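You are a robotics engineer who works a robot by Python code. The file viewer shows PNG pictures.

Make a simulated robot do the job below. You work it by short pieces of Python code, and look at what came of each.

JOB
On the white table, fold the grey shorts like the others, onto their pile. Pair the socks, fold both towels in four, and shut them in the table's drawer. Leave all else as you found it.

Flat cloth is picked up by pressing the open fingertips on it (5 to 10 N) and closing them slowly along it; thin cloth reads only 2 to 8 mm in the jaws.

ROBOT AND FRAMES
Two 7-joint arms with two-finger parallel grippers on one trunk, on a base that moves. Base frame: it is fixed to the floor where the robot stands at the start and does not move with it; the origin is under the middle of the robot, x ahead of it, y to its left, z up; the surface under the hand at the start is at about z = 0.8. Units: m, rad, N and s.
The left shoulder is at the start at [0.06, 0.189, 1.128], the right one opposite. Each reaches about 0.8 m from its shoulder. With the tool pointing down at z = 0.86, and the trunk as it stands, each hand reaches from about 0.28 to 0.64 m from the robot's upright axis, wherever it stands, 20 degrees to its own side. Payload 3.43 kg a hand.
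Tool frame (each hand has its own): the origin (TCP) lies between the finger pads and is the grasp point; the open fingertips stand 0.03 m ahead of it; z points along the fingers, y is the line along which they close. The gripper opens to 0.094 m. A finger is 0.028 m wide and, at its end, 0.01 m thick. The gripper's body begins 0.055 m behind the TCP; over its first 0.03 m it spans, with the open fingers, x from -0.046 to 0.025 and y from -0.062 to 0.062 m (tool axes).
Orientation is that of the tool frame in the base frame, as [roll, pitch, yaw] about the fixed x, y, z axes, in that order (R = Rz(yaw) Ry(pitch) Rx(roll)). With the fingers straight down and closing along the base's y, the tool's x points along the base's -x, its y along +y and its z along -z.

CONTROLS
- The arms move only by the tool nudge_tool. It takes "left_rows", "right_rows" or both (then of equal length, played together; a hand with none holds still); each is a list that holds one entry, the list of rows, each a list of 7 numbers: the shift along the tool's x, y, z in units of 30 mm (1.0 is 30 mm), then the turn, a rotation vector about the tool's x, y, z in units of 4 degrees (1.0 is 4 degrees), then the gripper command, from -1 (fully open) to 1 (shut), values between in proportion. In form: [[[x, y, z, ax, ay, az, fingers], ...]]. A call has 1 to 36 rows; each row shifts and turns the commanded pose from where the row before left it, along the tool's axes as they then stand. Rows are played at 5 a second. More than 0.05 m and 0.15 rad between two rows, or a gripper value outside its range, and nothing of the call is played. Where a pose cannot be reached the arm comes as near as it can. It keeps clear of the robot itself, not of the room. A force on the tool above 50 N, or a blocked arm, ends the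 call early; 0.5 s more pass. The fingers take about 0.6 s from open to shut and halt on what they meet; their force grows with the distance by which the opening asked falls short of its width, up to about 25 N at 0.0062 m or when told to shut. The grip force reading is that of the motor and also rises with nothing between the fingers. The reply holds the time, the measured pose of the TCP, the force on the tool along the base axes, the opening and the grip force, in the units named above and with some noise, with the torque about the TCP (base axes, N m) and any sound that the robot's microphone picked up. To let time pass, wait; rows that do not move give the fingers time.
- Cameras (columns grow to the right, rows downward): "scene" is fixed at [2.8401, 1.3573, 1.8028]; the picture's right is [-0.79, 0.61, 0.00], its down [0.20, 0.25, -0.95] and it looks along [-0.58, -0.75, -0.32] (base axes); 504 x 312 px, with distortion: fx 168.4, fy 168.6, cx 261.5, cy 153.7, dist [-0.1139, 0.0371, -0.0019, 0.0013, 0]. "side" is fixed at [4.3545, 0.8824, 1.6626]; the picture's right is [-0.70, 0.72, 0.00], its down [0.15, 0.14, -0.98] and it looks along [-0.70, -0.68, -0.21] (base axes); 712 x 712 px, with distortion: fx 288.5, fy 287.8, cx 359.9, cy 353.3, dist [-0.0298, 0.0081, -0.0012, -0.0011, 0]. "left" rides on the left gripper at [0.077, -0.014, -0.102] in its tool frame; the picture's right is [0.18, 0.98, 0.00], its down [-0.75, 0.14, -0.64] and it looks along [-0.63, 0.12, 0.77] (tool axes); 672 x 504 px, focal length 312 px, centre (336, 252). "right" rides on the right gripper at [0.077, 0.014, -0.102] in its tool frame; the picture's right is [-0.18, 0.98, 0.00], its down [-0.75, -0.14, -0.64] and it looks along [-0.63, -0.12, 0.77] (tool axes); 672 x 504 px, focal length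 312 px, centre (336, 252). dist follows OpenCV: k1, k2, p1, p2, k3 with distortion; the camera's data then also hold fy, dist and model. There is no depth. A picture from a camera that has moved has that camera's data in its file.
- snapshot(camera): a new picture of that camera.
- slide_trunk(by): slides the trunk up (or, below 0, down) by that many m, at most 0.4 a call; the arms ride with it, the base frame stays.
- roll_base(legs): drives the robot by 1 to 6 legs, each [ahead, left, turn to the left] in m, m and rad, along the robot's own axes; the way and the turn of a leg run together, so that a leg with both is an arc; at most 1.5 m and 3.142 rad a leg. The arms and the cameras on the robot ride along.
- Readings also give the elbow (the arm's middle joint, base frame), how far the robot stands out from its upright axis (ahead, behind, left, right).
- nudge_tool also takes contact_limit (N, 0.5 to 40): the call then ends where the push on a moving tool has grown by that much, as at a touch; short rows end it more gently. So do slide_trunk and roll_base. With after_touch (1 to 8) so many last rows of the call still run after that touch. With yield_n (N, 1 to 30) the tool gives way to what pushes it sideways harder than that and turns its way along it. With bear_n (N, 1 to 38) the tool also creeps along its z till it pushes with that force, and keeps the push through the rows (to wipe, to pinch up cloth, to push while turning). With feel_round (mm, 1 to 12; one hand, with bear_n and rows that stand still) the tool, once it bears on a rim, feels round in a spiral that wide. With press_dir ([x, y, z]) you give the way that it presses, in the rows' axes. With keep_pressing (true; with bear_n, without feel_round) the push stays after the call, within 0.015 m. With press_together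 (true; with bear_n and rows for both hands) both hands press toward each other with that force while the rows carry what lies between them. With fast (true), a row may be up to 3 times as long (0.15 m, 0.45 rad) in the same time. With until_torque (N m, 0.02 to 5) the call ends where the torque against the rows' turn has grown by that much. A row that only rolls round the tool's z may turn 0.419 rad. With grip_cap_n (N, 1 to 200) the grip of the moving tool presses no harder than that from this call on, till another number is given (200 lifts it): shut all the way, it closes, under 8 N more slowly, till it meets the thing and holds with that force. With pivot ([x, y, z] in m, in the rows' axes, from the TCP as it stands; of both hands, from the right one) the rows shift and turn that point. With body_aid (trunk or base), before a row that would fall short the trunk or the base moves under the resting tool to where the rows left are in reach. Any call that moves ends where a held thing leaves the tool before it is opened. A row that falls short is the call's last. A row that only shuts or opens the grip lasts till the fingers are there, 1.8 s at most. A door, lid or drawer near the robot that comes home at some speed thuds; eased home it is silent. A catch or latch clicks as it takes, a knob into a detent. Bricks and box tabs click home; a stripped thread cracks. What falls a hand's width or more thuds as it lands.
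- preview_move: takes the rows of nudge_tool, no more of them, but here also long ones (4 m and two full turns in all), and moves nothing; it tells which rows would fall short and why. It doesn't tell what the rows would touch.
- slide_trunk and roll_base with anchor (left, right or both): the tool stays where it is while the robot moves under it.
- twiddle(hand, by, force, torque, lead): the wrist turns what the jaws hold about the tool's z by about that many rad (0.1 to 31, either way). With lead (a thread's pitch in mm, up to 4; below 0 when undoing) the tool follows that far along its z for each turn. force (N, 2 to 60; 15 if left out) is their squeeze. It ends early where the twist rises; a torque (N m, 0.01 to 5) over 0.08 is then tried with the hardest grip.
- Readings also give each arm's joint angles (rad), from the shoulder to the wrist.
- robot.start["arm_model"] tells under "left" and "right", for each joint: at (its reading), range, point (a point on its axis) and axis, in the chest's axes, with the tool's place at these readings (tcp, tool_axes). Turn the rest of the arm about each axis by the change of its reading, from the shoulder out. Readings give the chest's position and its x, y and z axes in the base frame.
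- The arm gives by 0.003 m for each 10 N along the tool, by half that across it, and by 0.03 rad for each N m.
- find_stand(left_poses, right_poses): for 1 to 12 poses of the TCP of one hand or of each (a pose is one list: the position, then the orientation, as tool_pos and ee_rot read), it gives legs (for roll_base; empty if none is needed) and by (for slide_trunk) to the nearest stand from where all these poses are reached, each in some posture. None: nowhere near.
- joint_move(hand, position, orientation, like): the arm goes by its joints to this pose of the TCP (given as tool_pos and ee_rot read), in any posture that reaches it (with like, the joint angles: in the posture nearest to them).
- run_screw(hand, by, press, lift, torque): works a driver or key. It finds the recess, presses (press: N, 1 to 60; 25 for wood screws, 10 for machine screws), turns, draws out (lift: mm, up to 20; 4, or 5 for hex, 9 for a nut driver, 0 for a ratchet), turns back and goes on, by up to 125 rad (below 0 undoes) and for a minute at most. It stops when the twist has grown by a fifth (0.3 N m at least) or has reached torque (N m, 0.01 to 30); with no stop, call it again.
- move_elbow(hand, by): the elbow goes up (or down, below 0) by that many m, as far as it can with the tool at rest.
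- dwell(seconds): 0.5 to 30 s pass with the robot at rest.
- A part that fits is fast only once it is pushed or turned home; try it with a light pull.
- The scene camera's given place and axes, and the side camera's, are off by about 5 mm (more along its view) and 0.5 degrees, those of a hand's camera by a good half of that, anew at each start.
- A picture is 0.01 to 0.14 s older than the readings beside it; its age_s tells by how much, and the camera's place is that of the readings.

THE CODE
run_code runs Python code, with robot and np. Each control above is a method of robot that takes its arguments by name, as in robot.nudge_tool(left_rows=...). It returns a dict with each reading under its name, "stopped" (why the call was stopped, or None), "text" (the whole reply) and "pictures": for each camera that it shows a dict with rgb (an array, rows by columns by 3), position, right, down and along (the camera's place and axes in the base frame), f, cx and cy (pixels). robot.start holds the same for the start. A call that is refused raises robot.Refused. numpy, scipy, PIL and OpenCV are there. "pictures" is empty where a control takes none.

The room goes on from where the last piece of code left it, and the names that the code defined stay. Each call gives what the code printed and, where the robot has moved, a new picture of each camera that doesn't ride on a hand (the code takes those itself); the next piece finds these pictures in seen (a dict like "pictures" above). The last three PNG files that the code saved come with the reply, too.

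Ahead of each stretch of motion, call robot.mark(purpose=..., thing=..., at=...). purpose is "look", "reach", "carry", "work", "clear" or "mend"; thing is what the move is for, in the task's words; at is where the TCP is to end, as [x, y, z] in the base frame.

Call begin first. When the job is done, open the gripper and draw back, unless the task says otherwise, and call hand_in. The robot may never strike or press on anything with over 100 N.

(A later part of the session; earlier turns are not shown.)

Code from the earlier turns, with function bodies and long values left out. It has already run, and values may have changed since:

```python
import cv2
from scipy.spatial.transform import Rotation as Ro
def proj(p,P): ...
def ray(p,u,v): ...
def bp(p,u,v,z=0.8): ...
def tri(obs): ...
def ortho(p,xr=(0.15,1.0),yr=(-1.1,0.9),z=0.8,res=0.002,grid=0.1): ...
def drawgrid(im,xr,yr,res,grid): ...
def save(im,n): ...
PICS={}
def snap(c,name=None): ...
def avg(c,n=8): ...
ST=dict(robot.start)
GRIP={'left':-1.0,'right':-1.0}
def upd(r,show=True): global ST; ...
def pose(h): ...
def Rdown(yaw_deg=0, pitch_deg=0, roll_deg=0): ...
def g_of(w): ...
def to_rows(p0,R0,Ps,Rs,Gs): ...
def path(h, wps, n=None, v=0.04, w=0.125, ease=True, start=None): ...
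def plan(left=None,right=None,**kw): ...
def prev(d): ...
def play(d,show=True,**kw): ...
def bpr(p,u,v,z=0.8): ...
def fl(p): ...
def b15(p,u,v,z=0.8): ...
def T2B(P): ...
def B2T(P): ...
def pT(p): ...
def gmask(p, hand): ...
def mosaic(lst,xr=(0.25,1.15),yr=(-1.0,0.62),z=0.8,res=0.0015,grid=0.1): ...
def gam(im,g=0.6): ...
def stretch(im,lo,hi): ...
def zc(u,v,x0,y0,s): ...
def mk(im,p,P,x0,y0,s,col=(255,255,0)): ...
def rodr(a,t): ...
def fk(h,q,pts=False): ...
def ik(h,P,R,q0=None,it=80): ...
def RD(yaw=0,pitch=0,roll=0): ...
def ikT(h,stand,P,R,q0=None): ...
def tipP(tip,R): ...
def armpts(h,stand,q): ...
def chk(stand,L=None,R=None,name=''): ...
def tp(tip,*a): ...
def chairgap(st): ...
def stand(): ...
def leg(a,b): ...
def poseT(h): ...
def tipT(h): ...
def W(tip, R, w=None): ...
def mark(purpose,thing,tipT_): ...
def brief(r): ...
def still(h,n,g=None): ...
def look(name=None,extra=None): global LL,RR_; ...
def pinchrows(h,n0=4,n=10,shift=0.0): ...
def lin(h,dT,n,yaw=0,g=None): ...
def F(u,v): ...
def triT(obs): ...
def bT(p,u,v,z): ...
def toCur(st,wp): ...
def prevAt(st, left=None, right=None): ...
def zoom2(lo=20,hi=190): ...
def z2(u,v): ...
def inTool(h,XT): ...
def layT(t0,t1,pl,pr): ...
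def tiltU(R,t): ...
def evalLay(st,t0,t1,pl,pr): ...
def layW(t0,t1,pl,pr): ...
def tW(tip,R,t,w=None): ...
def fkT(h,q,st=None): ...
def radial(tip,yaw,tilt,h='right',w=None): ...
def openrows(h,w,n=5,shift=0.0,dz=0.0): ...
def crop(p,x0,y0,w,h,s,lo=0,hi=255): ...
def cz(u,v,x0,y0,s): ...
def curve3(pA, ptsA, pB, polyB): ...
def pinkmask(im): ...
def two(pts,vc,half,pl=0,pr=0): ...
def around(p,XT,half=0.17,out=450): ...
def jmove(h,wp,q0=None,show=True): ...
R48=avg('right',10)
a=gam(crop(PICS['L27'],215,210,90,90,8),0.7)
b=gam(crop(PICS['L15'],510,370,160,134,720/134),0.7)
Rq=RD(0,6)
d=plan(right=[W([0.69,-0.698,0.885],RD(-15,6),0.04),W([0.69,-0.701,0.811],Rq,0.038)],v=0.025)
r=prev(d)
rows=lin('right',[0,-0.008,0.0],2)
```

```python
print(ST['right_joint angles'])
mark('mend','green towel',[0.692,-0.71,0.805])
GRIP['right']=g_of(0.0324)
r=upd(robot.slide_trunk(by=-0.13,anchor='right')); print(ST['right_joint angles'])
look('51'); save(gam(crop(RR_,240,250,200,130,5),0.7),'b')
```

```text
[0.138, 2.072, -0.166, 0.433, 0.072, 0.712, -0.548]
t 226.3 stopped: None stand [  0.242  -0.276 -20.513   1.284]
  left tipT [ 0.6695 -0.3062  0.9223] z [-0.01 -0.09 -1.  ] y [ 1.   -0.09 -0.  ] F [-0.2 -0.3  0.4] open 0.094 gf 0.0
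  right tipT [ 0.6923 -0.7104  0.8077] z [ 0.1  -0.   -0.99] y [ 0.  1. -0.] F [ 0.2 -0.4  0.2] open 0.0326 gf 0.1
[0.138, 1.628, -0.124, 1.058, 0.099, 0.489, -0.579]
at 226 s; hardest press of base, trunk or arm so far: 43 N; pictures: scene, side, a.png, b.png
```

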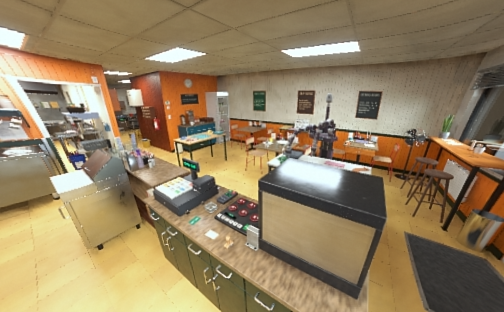

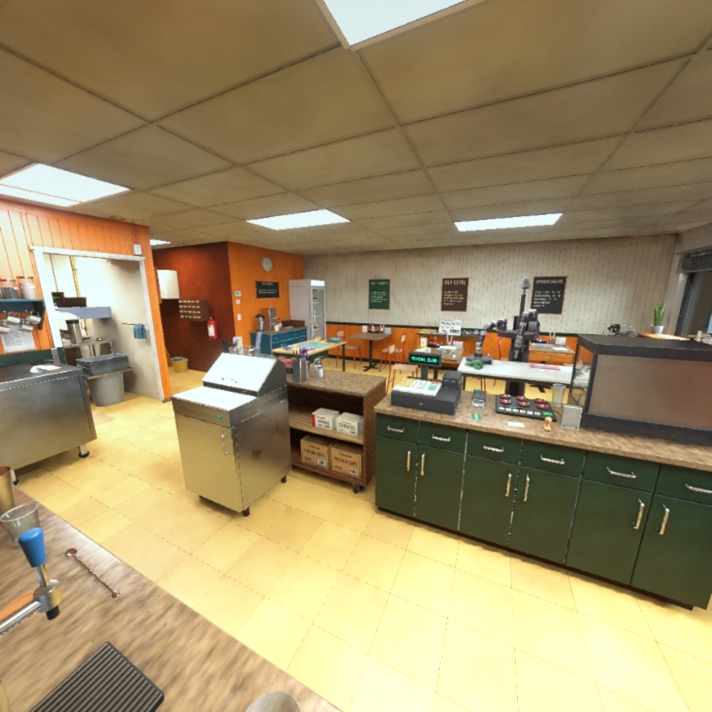

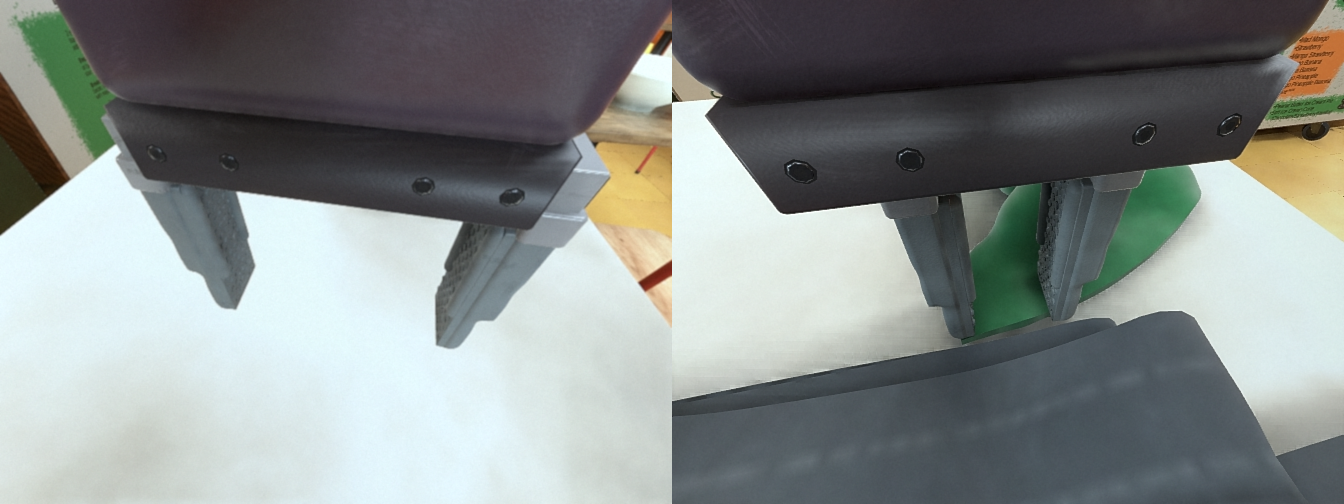

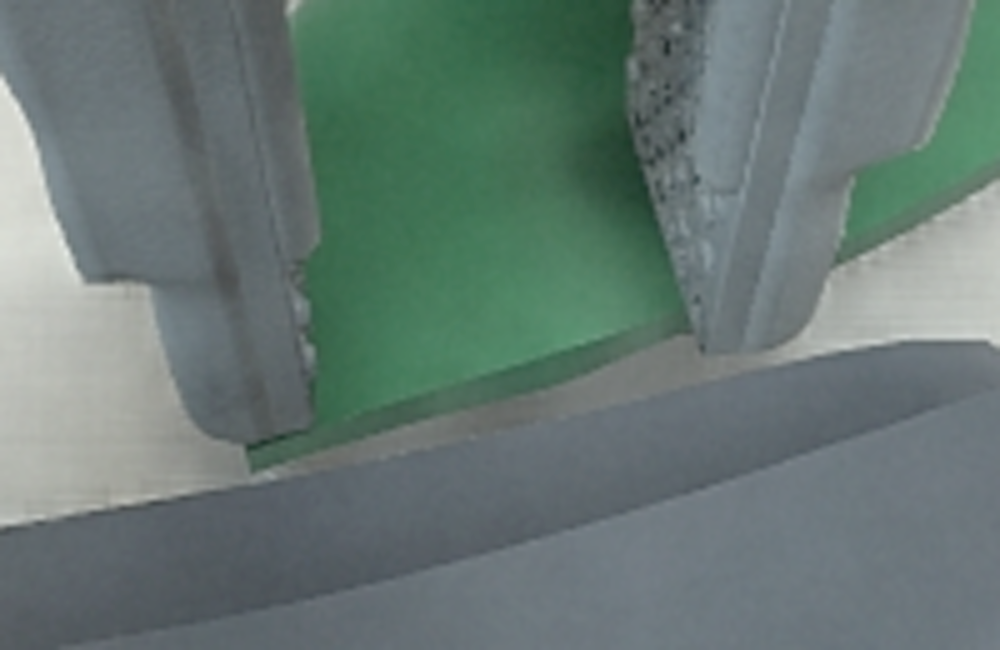

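```python
mark('reach','green towel',[0.692,-0.72,0.805])
play({'right':pinchrows('right',4,6,-0.008)},bear_n=6)
look('52'); save(gam(crop(RR_,240,250,200,130,5),0.7),'b')
```

```text
t 228.9 stopped: None stand [  0.242  -0.275 -20.513   1.284]
  left tipT [ 0.6693 -0.3057  0.9223] z [-0.01 -0.09 -1.  ] y [ 1.   -0.09 -0.  ] F [-0.2 -0.3  0.3] open 0.094 gf 0.1
  right tipT [ 0.6936 -0.7181  0.8059] z [ 0.11  0.   -0.99] y [0. 1. 0.] F [0.6 1.3 6.2] open 0.0047 gf 24.9
at 229 s; hardest press of base, trunk or arm so far: 43 N; pictures: scene, side, a.png, b.png
```

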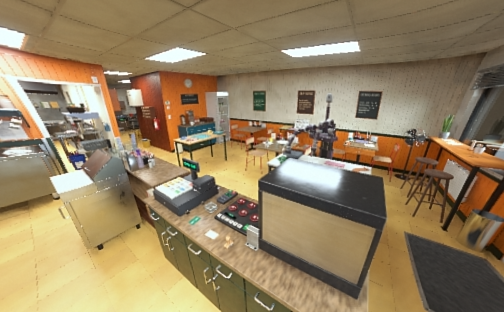

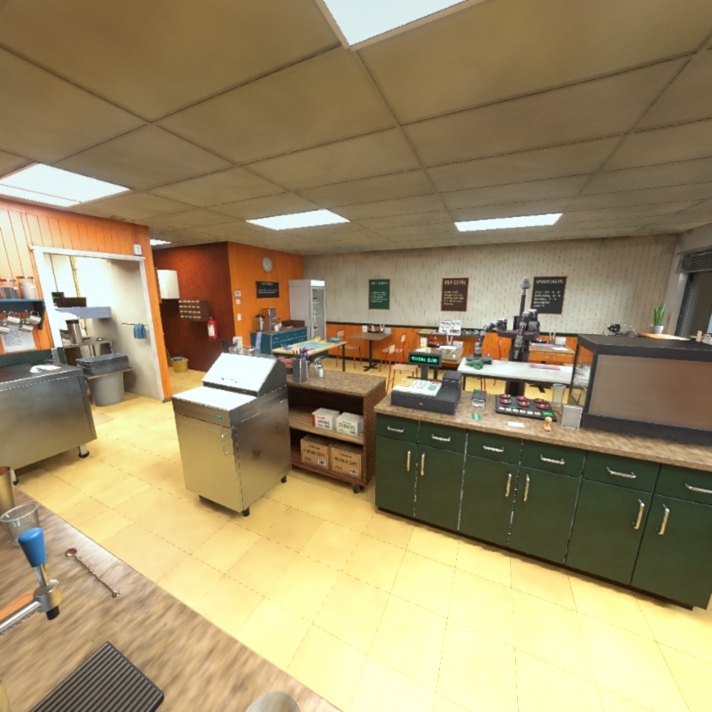

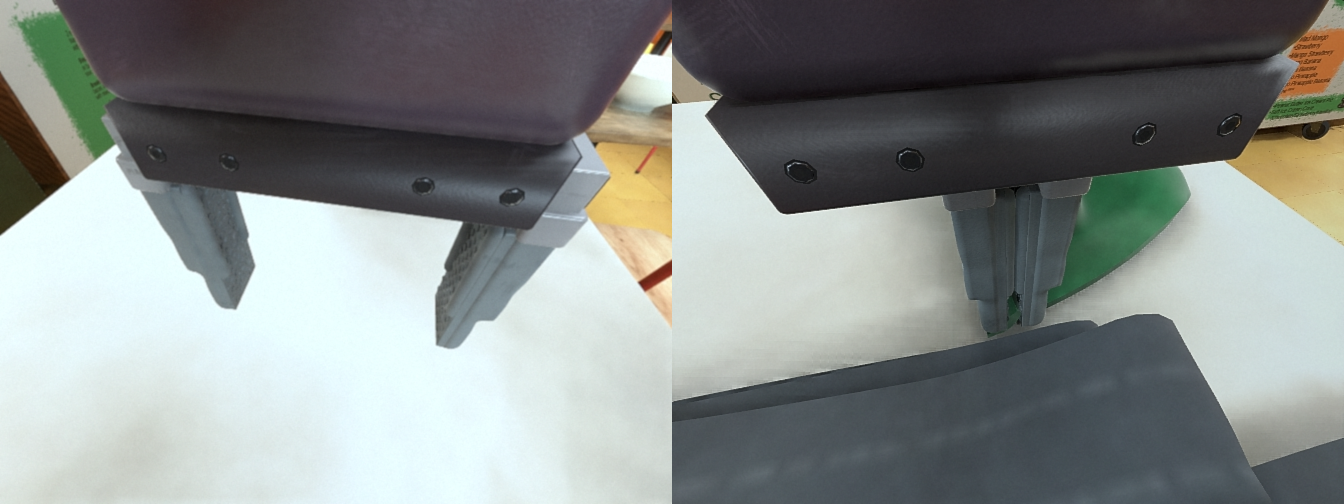

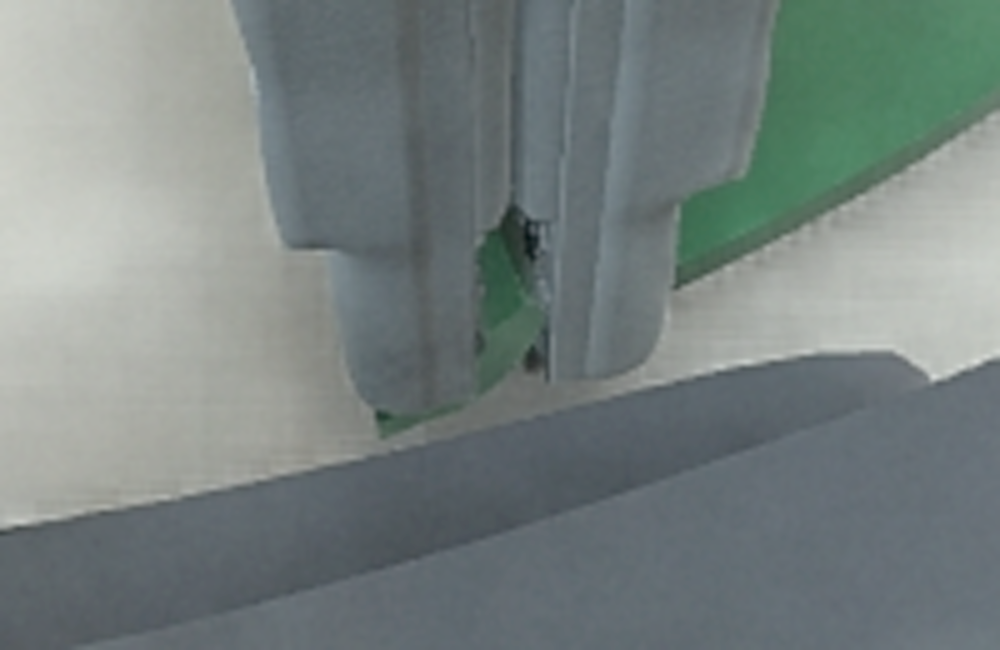

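```python
mark('carry','green towel',[0.72,-0.42,1.45])
d=plan(right=[W([0.705,-0.718,0.88],RD(0,8)),W([0.76,-0.70,1.05],RD(0,22)),W([0.79,-0.64,1.25],RD(0,42))])
r=prev(d)
if 'every row' in r['text']:
    play(d,False)
    upd(robot.slide_trunk(by=min(0.13,ST['trunk travel left (down, up)'][1]-0.005)))
    look('53')
    s=avg('side',6); save(cv2.resize(s['rgb'][280:400,440:580],None,fx=6,fy=6,interpolation=cv2.INTER_CUBIC),'b')
```

```text
13 rows; every row is in reach
t 234.2 stopped: None stand [  0.243  -0.276 -20.513   1.412]
  left tipT [ 0.6697 -0.3066  1.0508] z [-0.01 -0.09 -1.  ] y [ 1.   -0.09 -0.  ] F [-0.3  0.  -0.1] open 0.094 gf 0.1
  right tipT [ 0.7914 -0.6373  1.3746] z [ 0.66 -0.   -0.75] y [-0.    1.   -0.01] F [-0.3 -0.1 -1.3] open 0.0046 gf 24.4
at 236 s; hardest press of base, trunk or arm so far: 43 N; pictures: scene, side, a.png, b.png
```

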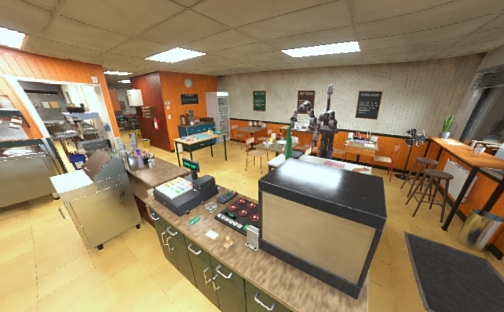

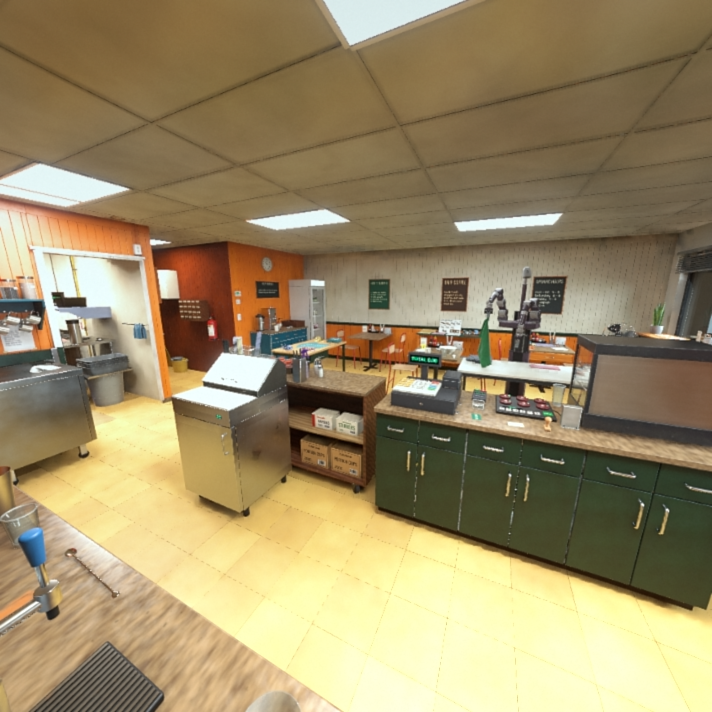

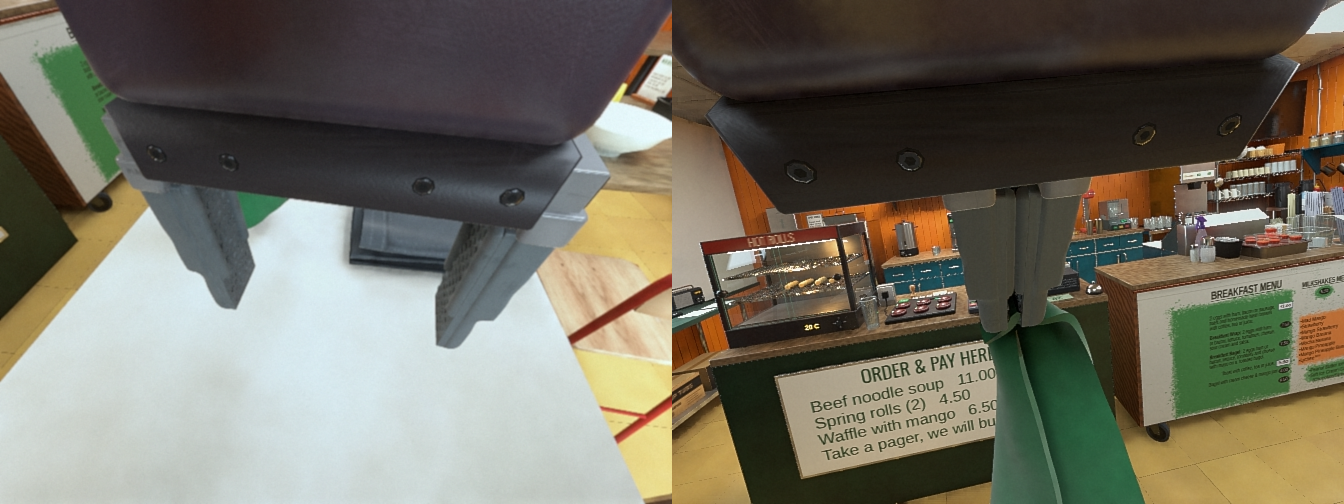

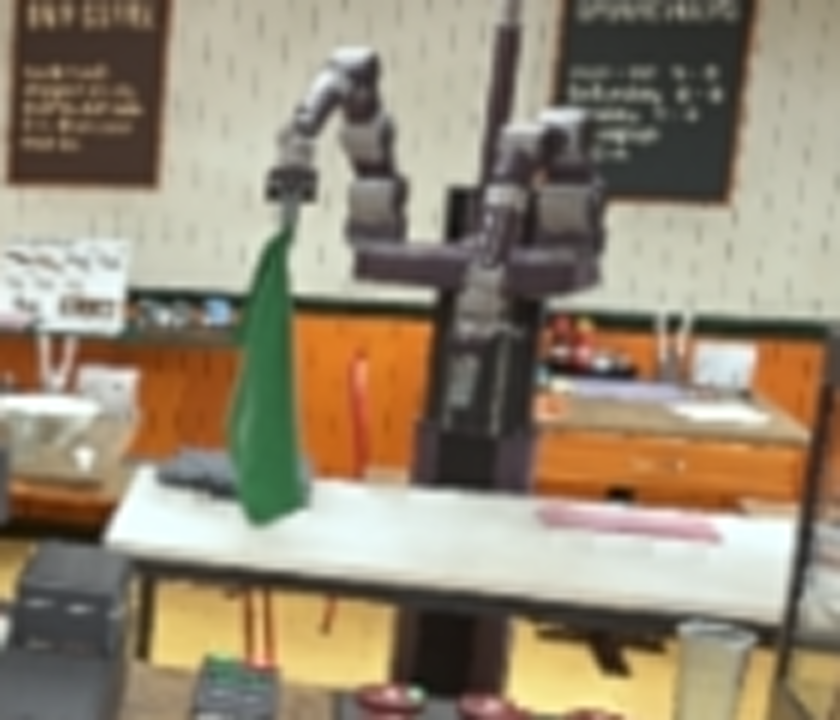

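```python
upd(robot.roll_base(legs=[leg(stand(),(0.12,-0.24,0))]),False)
d=plan(right=[W([0.73,-0.40,1.46],RD(10,58))],v=0.03)
r=prev(d)
if 'every row' in r['text']:
    play(d,False)
    mark('reach','green towel',[0.66,-0.36,1.15])
    jmove('left',W([0.54,-0.21,1.17],RD(-45,52)))
    look('54')
    s=avg('side',6); save(cv2.resize(s['rgb'][280:400,440:580],None,fx=6,fy=6,interpolation=cv2.INTER_CUBIC),'b')
```

```text
5 rows; every row is in reach
like [-0.12 -0.23  1.6   1.51 -0.84 -0.71  0.26] 0.0
t 246.6 stopped: None stand [ 0.119 -0.238 -0.246  1.412]
  left tipT [ 0.5396 -0.2103  1.1701] z [ 0.55 -0.56 -0.62] y [ 0.71  0.71 -0.  ] F [-0.4  0.1  0.8] open 0.094 gf 0.0
  right tipT [ 0.7255 -0.3989  1.4612] z [ 0.84  0.15 -0.53] y [-0.17  0.99  0.  ] F [-0.2 -0.2 -1.3] open 0.0045 gf 24.8
[-0.12, -0.099, 1.429, 1.623, -0.777, -0.766, 0.171]
at 248 s; hardest press of base, trunk or arm so far: 43 N; pictures: scene, side, a.png, b.png
```

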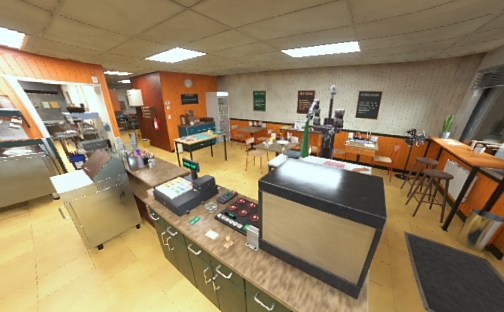

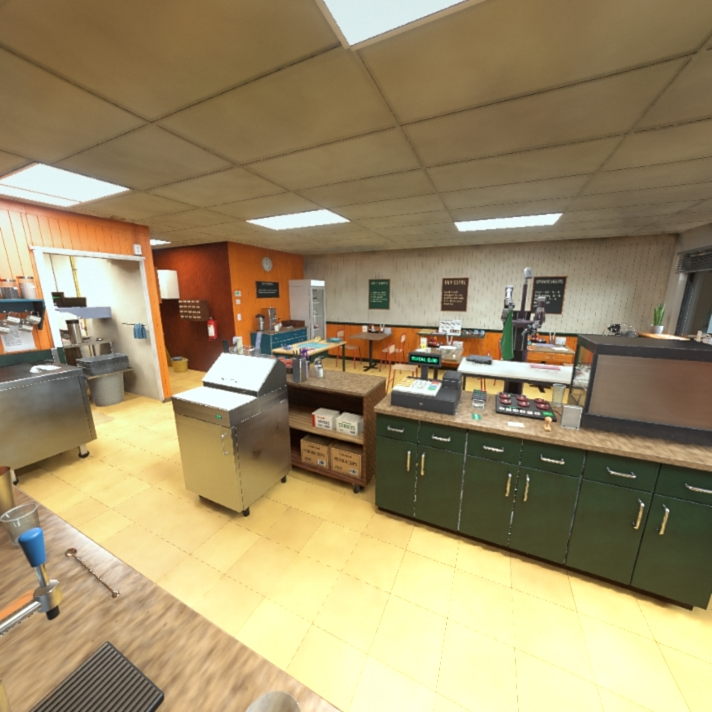

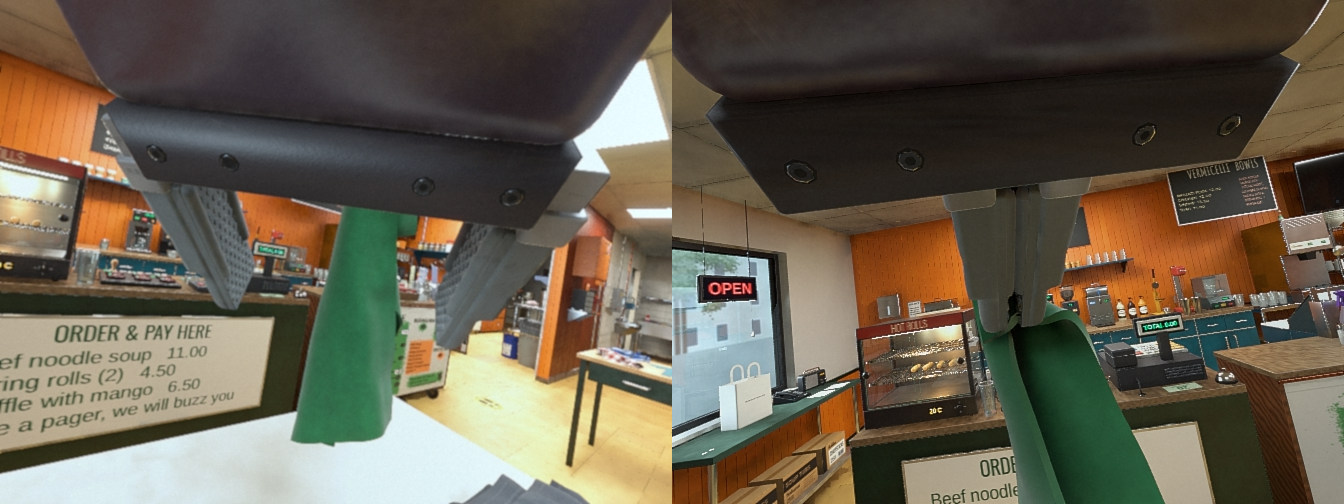

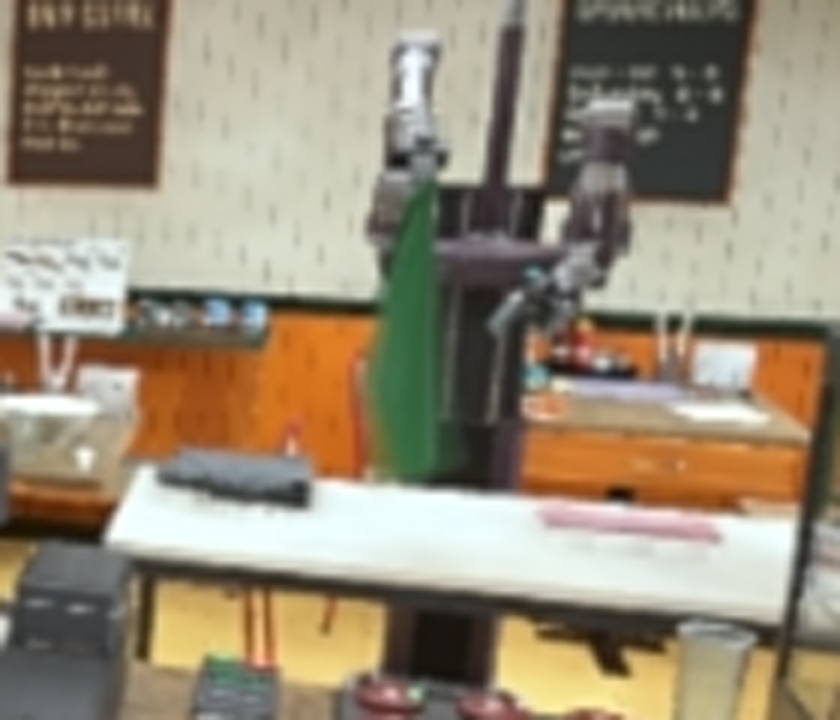

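```python
L54=avg('left',6)
save(gam(crop(L54,270,195,170,270,4),0.65),'b')
def atRange(p,u,v,ax=(0.74,-0.42)):
    dd=B2T(ray(p,*F(u,v))); o=B2T(p['position']); t=((np.array(ax)-o[:2])@dd[:2])/(dd[:2]@dd[:2]); return (o+t*dd).round(3)
for q in [(415,235),(398,237),(293,440),(335,445),(385,432),(402,320),(398,395)]: print(q,atRange(L54,*q))
```

```text
(415, 235) [ 0.69  -0.458  1.24 ]
(398, 237) [ 0.709 -0.446  1.235]
(293, 440) [ 0.777 -0.37   0.936]
(335, 445) [ 0.742 -0.417  0.936]
(385, 432) [ 0.692 -0.458  0.971]
(402, 320) [ 0.691 -0.458  1.123]
(398, 395) [ 0.683 -0.462  1.024]
at 253 s; hardest press of base, trunk or arm so far: 43 N; pictures: b.png
```

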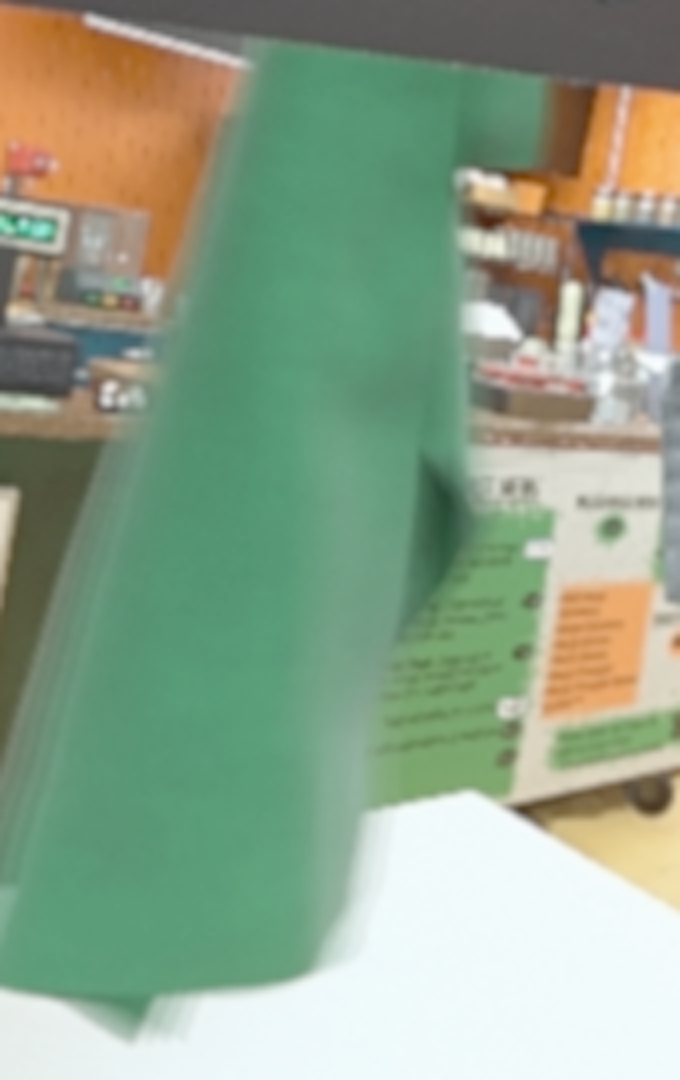

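```python
Rr2=Ro.from_euler('z',-50,degrees=True)*poseT('right')[1]
d=plan(left=[W([0.55,-0.29,1.06],RD(-28,60),0.07)],right=[W([0.725,-0.40,1.46],Rr2)],w=0.075,v=0.02)
r=prev(d)
if 'every row' in r['text']:
    play(d); look('55')
    ps=[snap('left') for i in range(4)]
    save(np.hstack([gam(crop(p,250,195,190,309,2),0.65) for p in ps]),'b')
```

```text
13 rows; every row is in reach
t 260.1 stopped: None stand [ 0.119 -0.239 -0.246  1.412]
  left tipT [ 0.5498 -0.2896  1.06  ] z [ 0.77 -0.4  -0.5 ] y [0.47 0.88 0.01] F [-1.3 -0.1  1.1] open 0.0701 gf 0.2
  right tipT [ 0.7251 -0.3997  1.4606] z [ 0.65 -0.55 -0.53] y [ 0.64  0.77 -0.  ] F [ 0.1 -0.3 -1. ] open 0.0044 gf 25.2
at 261 s; hardest press of base, trunk or arm so far: 43 N; pictures: scene, side, a.png, b.png
```

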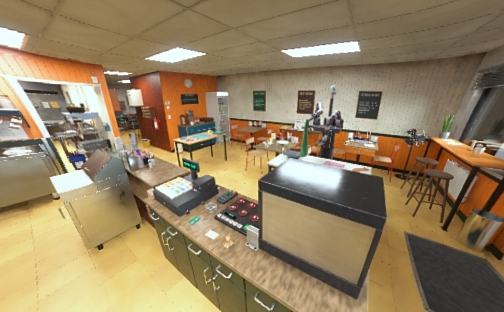

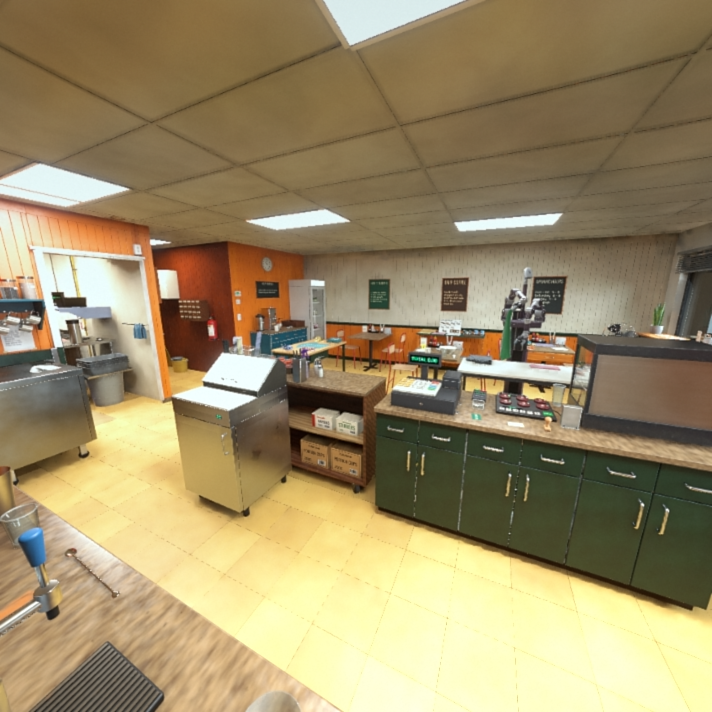

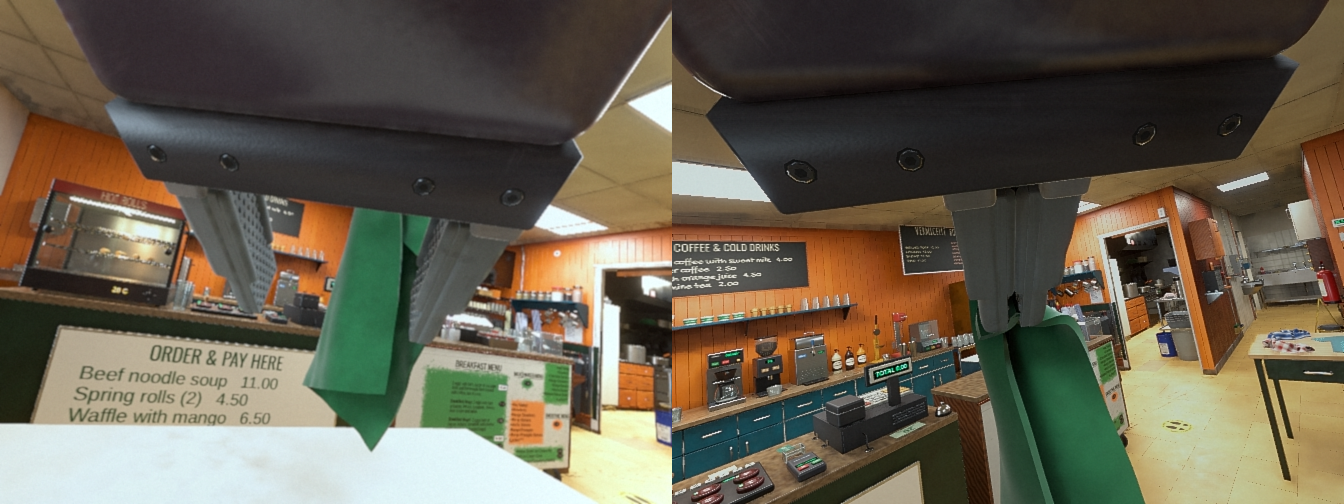

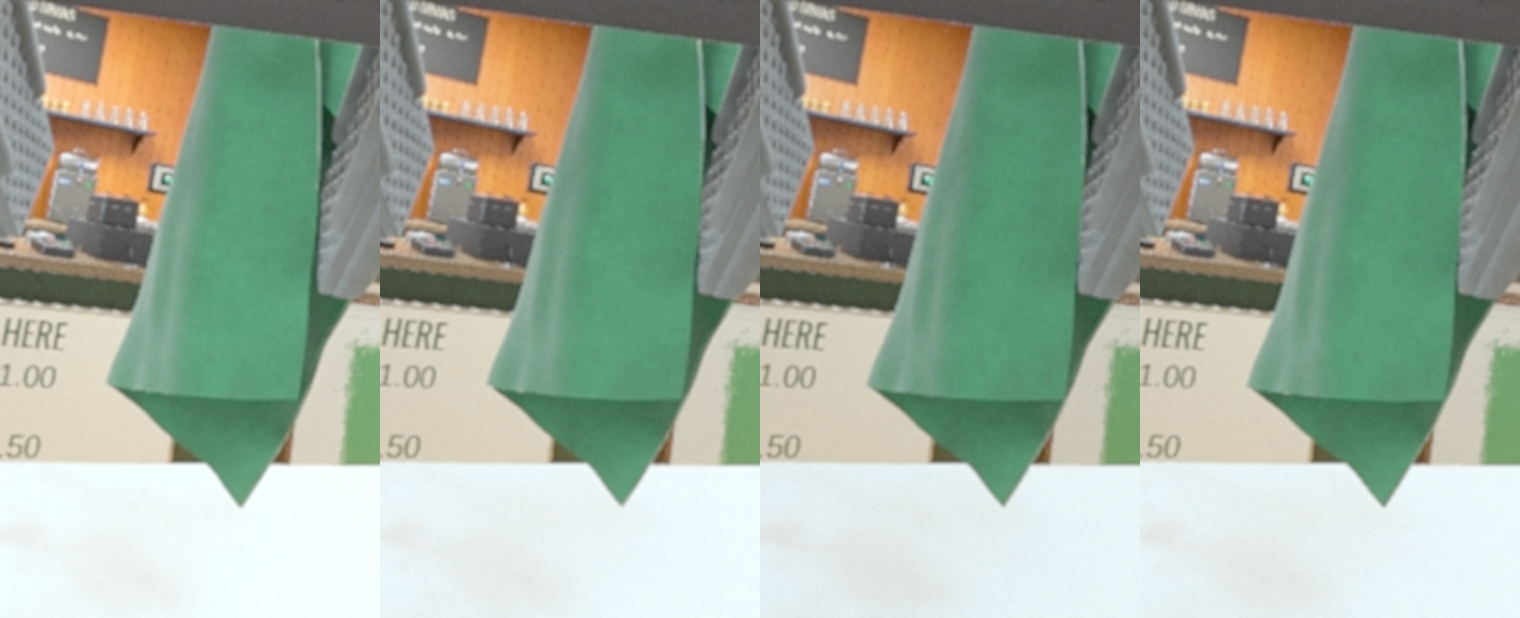

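```python
ps=[snap('left') for i in range(8)]
L56=dict(ps[0]); L56['rgb']=np.mean([q['rgb'] for q in ps],0).astype(np.uint8)
d=plan(left=[W([0.56,-0.445,1.04],RD(12,66),0.07)],v=0.03)
r=prev(d)
if 'every row' in r['text']:
    play(d); look('57')
    L57=avg('left',8)
    save(np.hstack([gam(crop(p,240,195,220,309,3),0.65) for p in (L56,L57)]),'b')
```

```text
7 rows; left hand would fall short: row 7 (row 7: the arm would meet the robot's body; short by 0.015 m and 0.052 rad; the last pose is in reach with the trunk moved by -0.05 m; with body_aid the robot looks for a place from which the rows are in reach)
at 263 s; hardest press of base, trunk or arm so far: 43 N; pictures: scene, side
```

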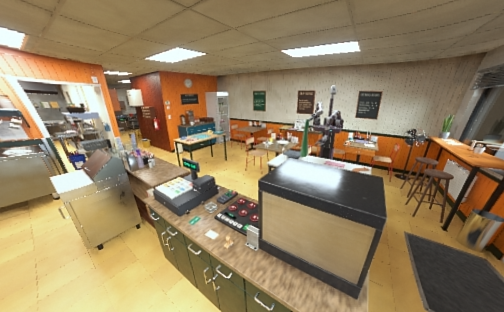

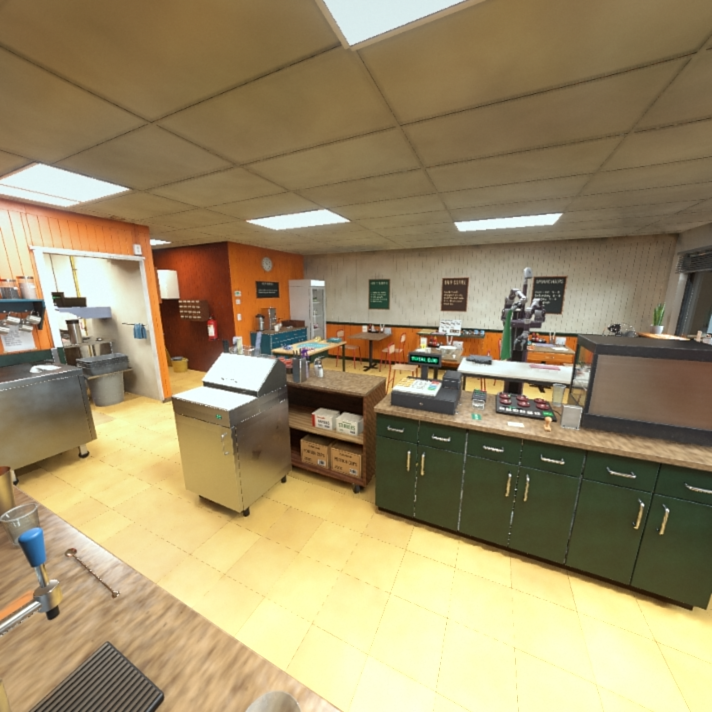

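```python
def rotcam(p,deg,about):
    q=dict(p); Rz=Ro.from_euler('z',deg,degrees=True); c=T2B(about)
    q['position']=Rz.apply(np.array(p['position'])-c)+c
    for k in('right','down','along'): q[k]=Rz.apply(p[k])
    return q
save(np.hstack([gam(crop(p,240,195,220,309,3),0.65) for p in (PICS['L54'],L54,L56)]),'b')
```

```text
at 263 s; hardest press of base, trunk or arm so far: 43 N; pictures: b.png
```

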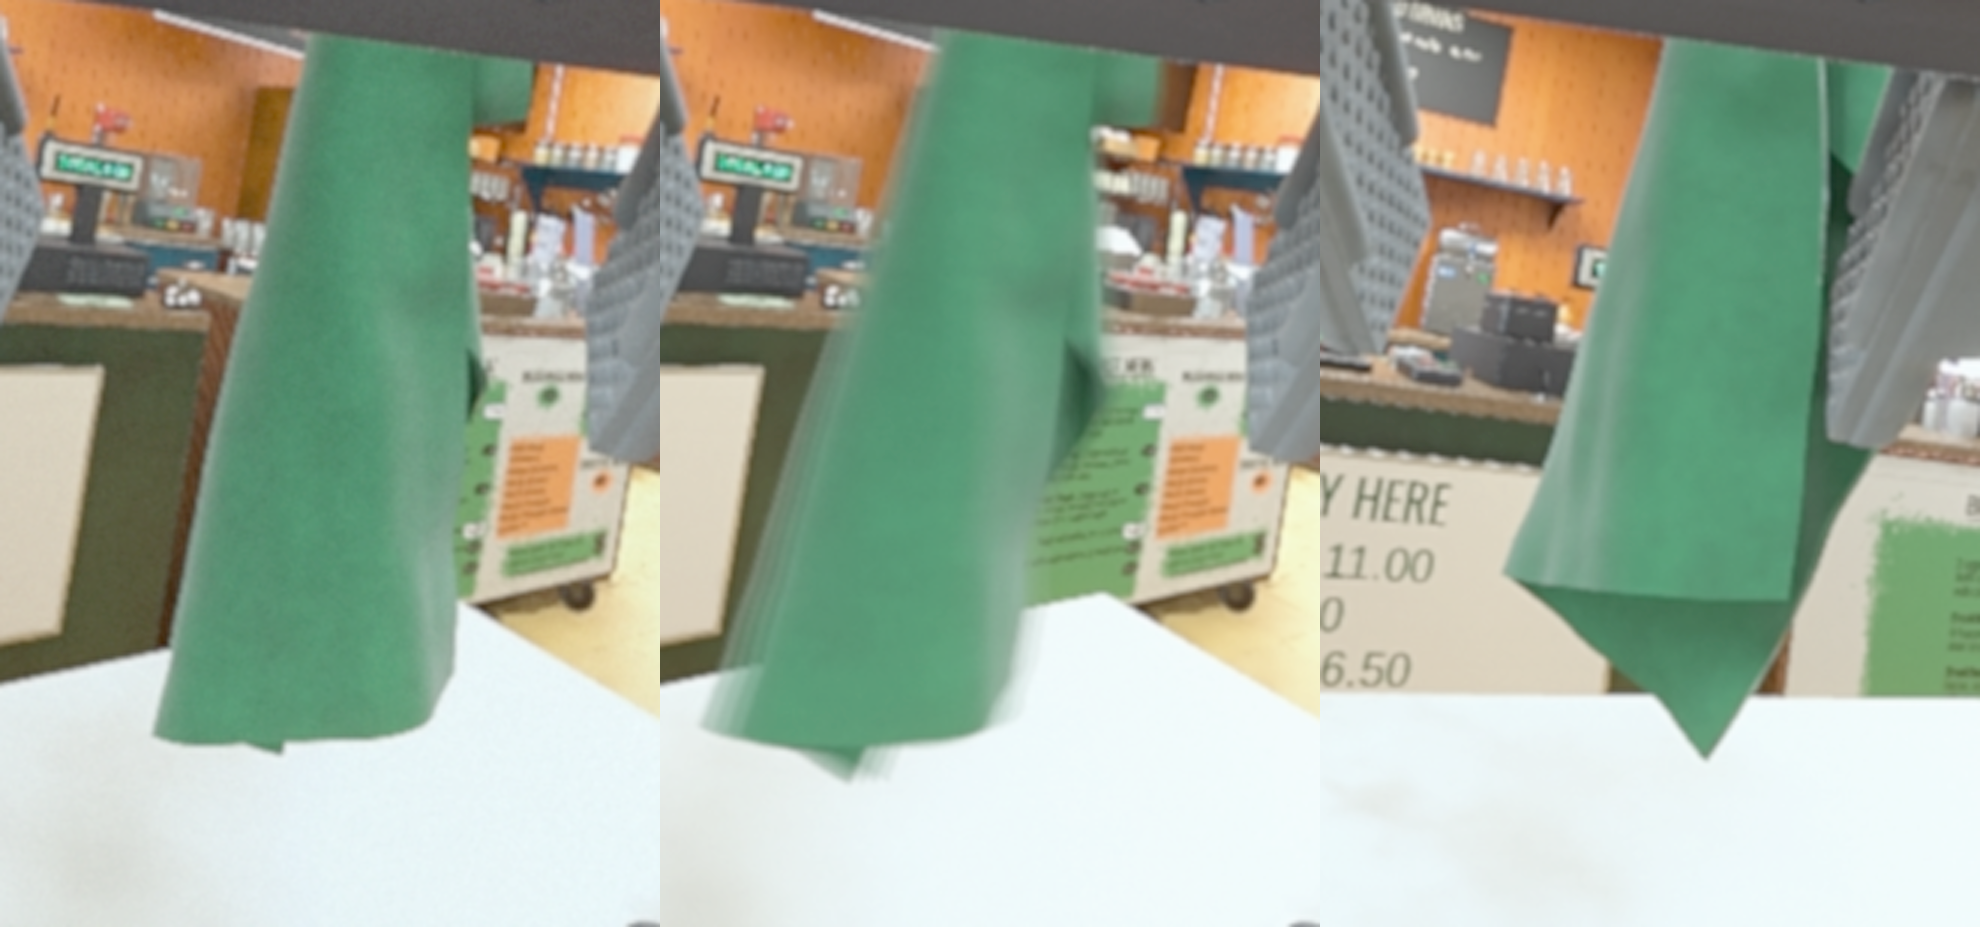

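```python
for zz,tl in [(1.42,30),(1.41,25),(1.40,22)]:
    Rr3=tiltU(RD(-120,0),tl)
    d=plan(left=[W([0.56,-0.31,1.0],RD(-20,60),0.07)],right=[W([0.72,-0.37,zz],Rr3)],w=0.075,v=0.02)
    r=prev(d)
    if 'every row' in r['text']: break
if 'every row' in r['text']:
    play(d); look('57')
```

```text
24 rows; right hand would fall short: row 21, 23 (row 21: joint 5 at its end (1 is at the shoulder); short by 0.001 m and 0.07 rad; another posture of the arm reaches the last pose; with body_aid the robot looks for a place from which the rows are in reach)
24 rows; right hand would fall short: row 21, 23 (row 21: joint 3, 5 at its end (1 is at the shoulder); short by 0.001 m and 0.087 rad; another posture of the arm reaches the last pose; with body_aid the robot looks for a place from which the rows are in reach)
24 rows; right hand would fall short: row 21, 23 (row 21: joint 3, 5 at its end (1 is at the shoulder); short by 0.002 m and 0.087 rad; another posture of the arm reaches the last pose; with body_aid the robot looks for a place from which the rows are in reach)
at 263 s; hardest press of base, trunk or arm so far: 43 N; pictures: scene, side
```

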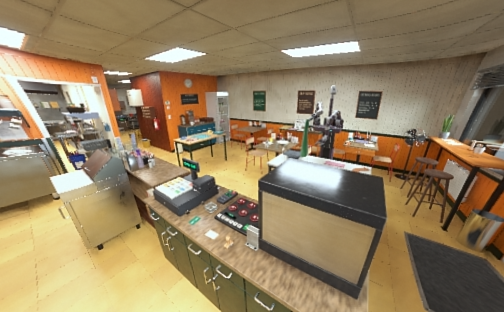

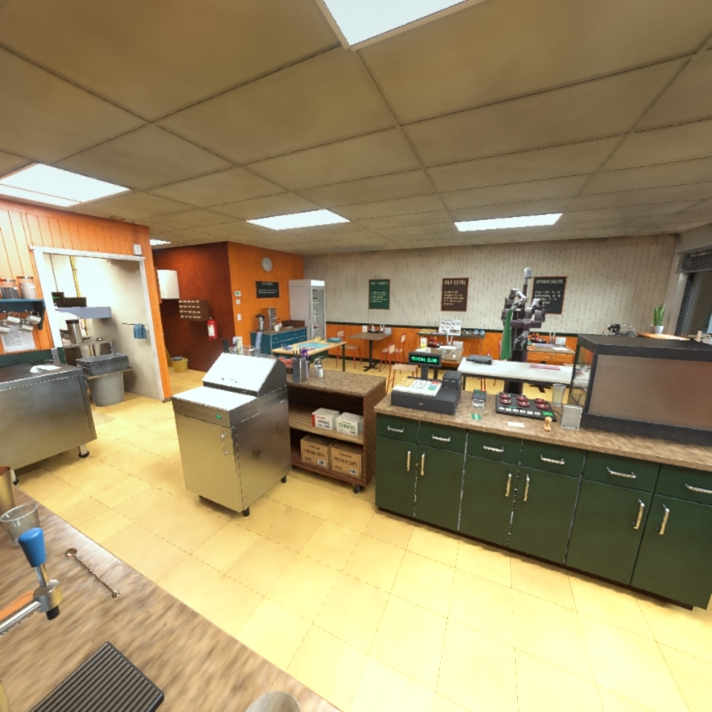

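```python
L58=avg('left',6);R58=avg('right',3)
save(np.hstack([gam(crop(L58,220,195,240,309,3),0.65),gam(crop(R58,200,195,300,309,3),0.65)]),'b')
```

```text
at 263 s; hardest press of base, trunk or arm so far: 43 N; pictures: b.png
```

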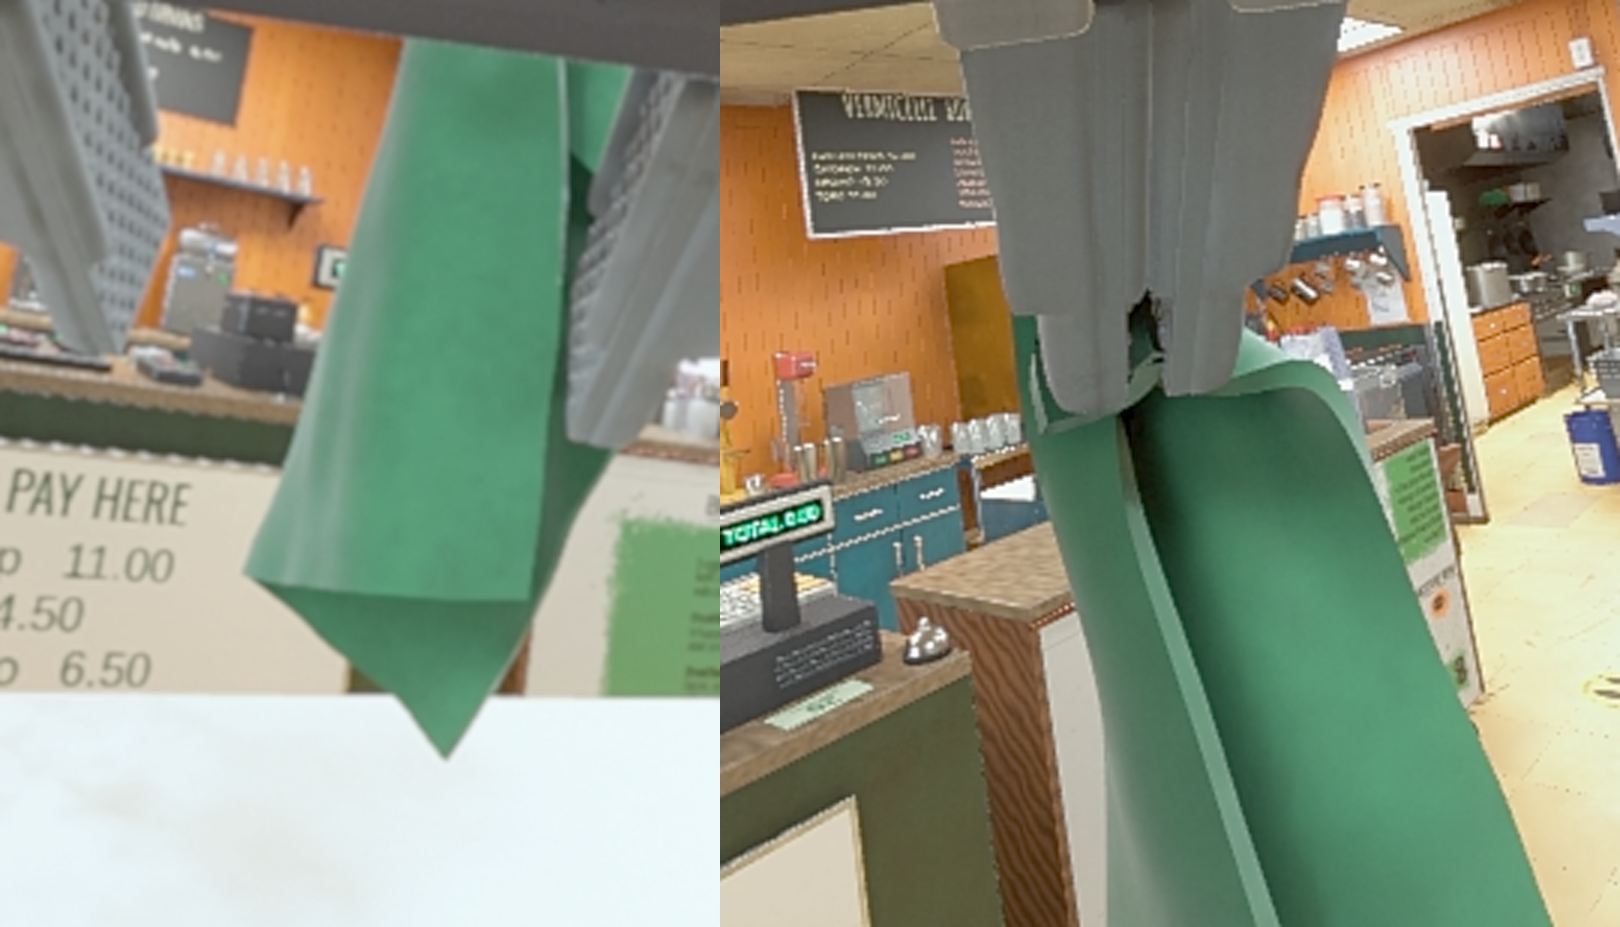

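```python
print(ST['right_joint angles'],ST['left_joint angles'])
Lg=[W([0.56,-0.31,1.0],RD(-20,60),0.07)]
opts={}
for tl,zz in [(25,1.41),(35,1.43),(45,1.45)]:
    opts[tl]=[radial([0.725,-0.39,1.45],-70,52),radial([0.72,-0.38,zz+0.01],-95,(52+tl)/2),radial([0.72,-0.37,zz],-120,tl)]
    print(tl,end=' '); prev(plan(left=Lg,right=opts[tl],w=0.085,v=0.02))
```

```text
[-0.382, 0.237, 0.438, 1.335, 1.955, -0.939, -1.401] [-0.648, 0.548, 1.468, 1.154, 0.164, -1.079, -0.002]
25 25 rows; right hand would fall short: row 17 (row 17: joint 5 at its end (1 is at the shoulder); short by 0.005 m and 0.087 rad; another posture of the arm reaches the last pose; with body_aid the robot looks for a place from which the rows are in reach)
35 25 rows; right hand would fall short: row 19 (row 19: joint 5 at its end (1 is at the shoulder); short by 0.002 m and 0.087 rad; another posture of the arm reaches the last pose; with body_aid the robot looks for a place from which the rows are in reach)
45 24 rows; right hand would fall short: row 16 (row 16: joint 5 at its end (1 is at the shoulder); short by 0.003 m and 0.052 rad; another posture of the arm reaches the last pose; with body_aid the robot looks for a place from which the rows are in reach)
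at 263 s; hardest press of base, trunk or arm so far: 43 N; pictures: scene, side
```

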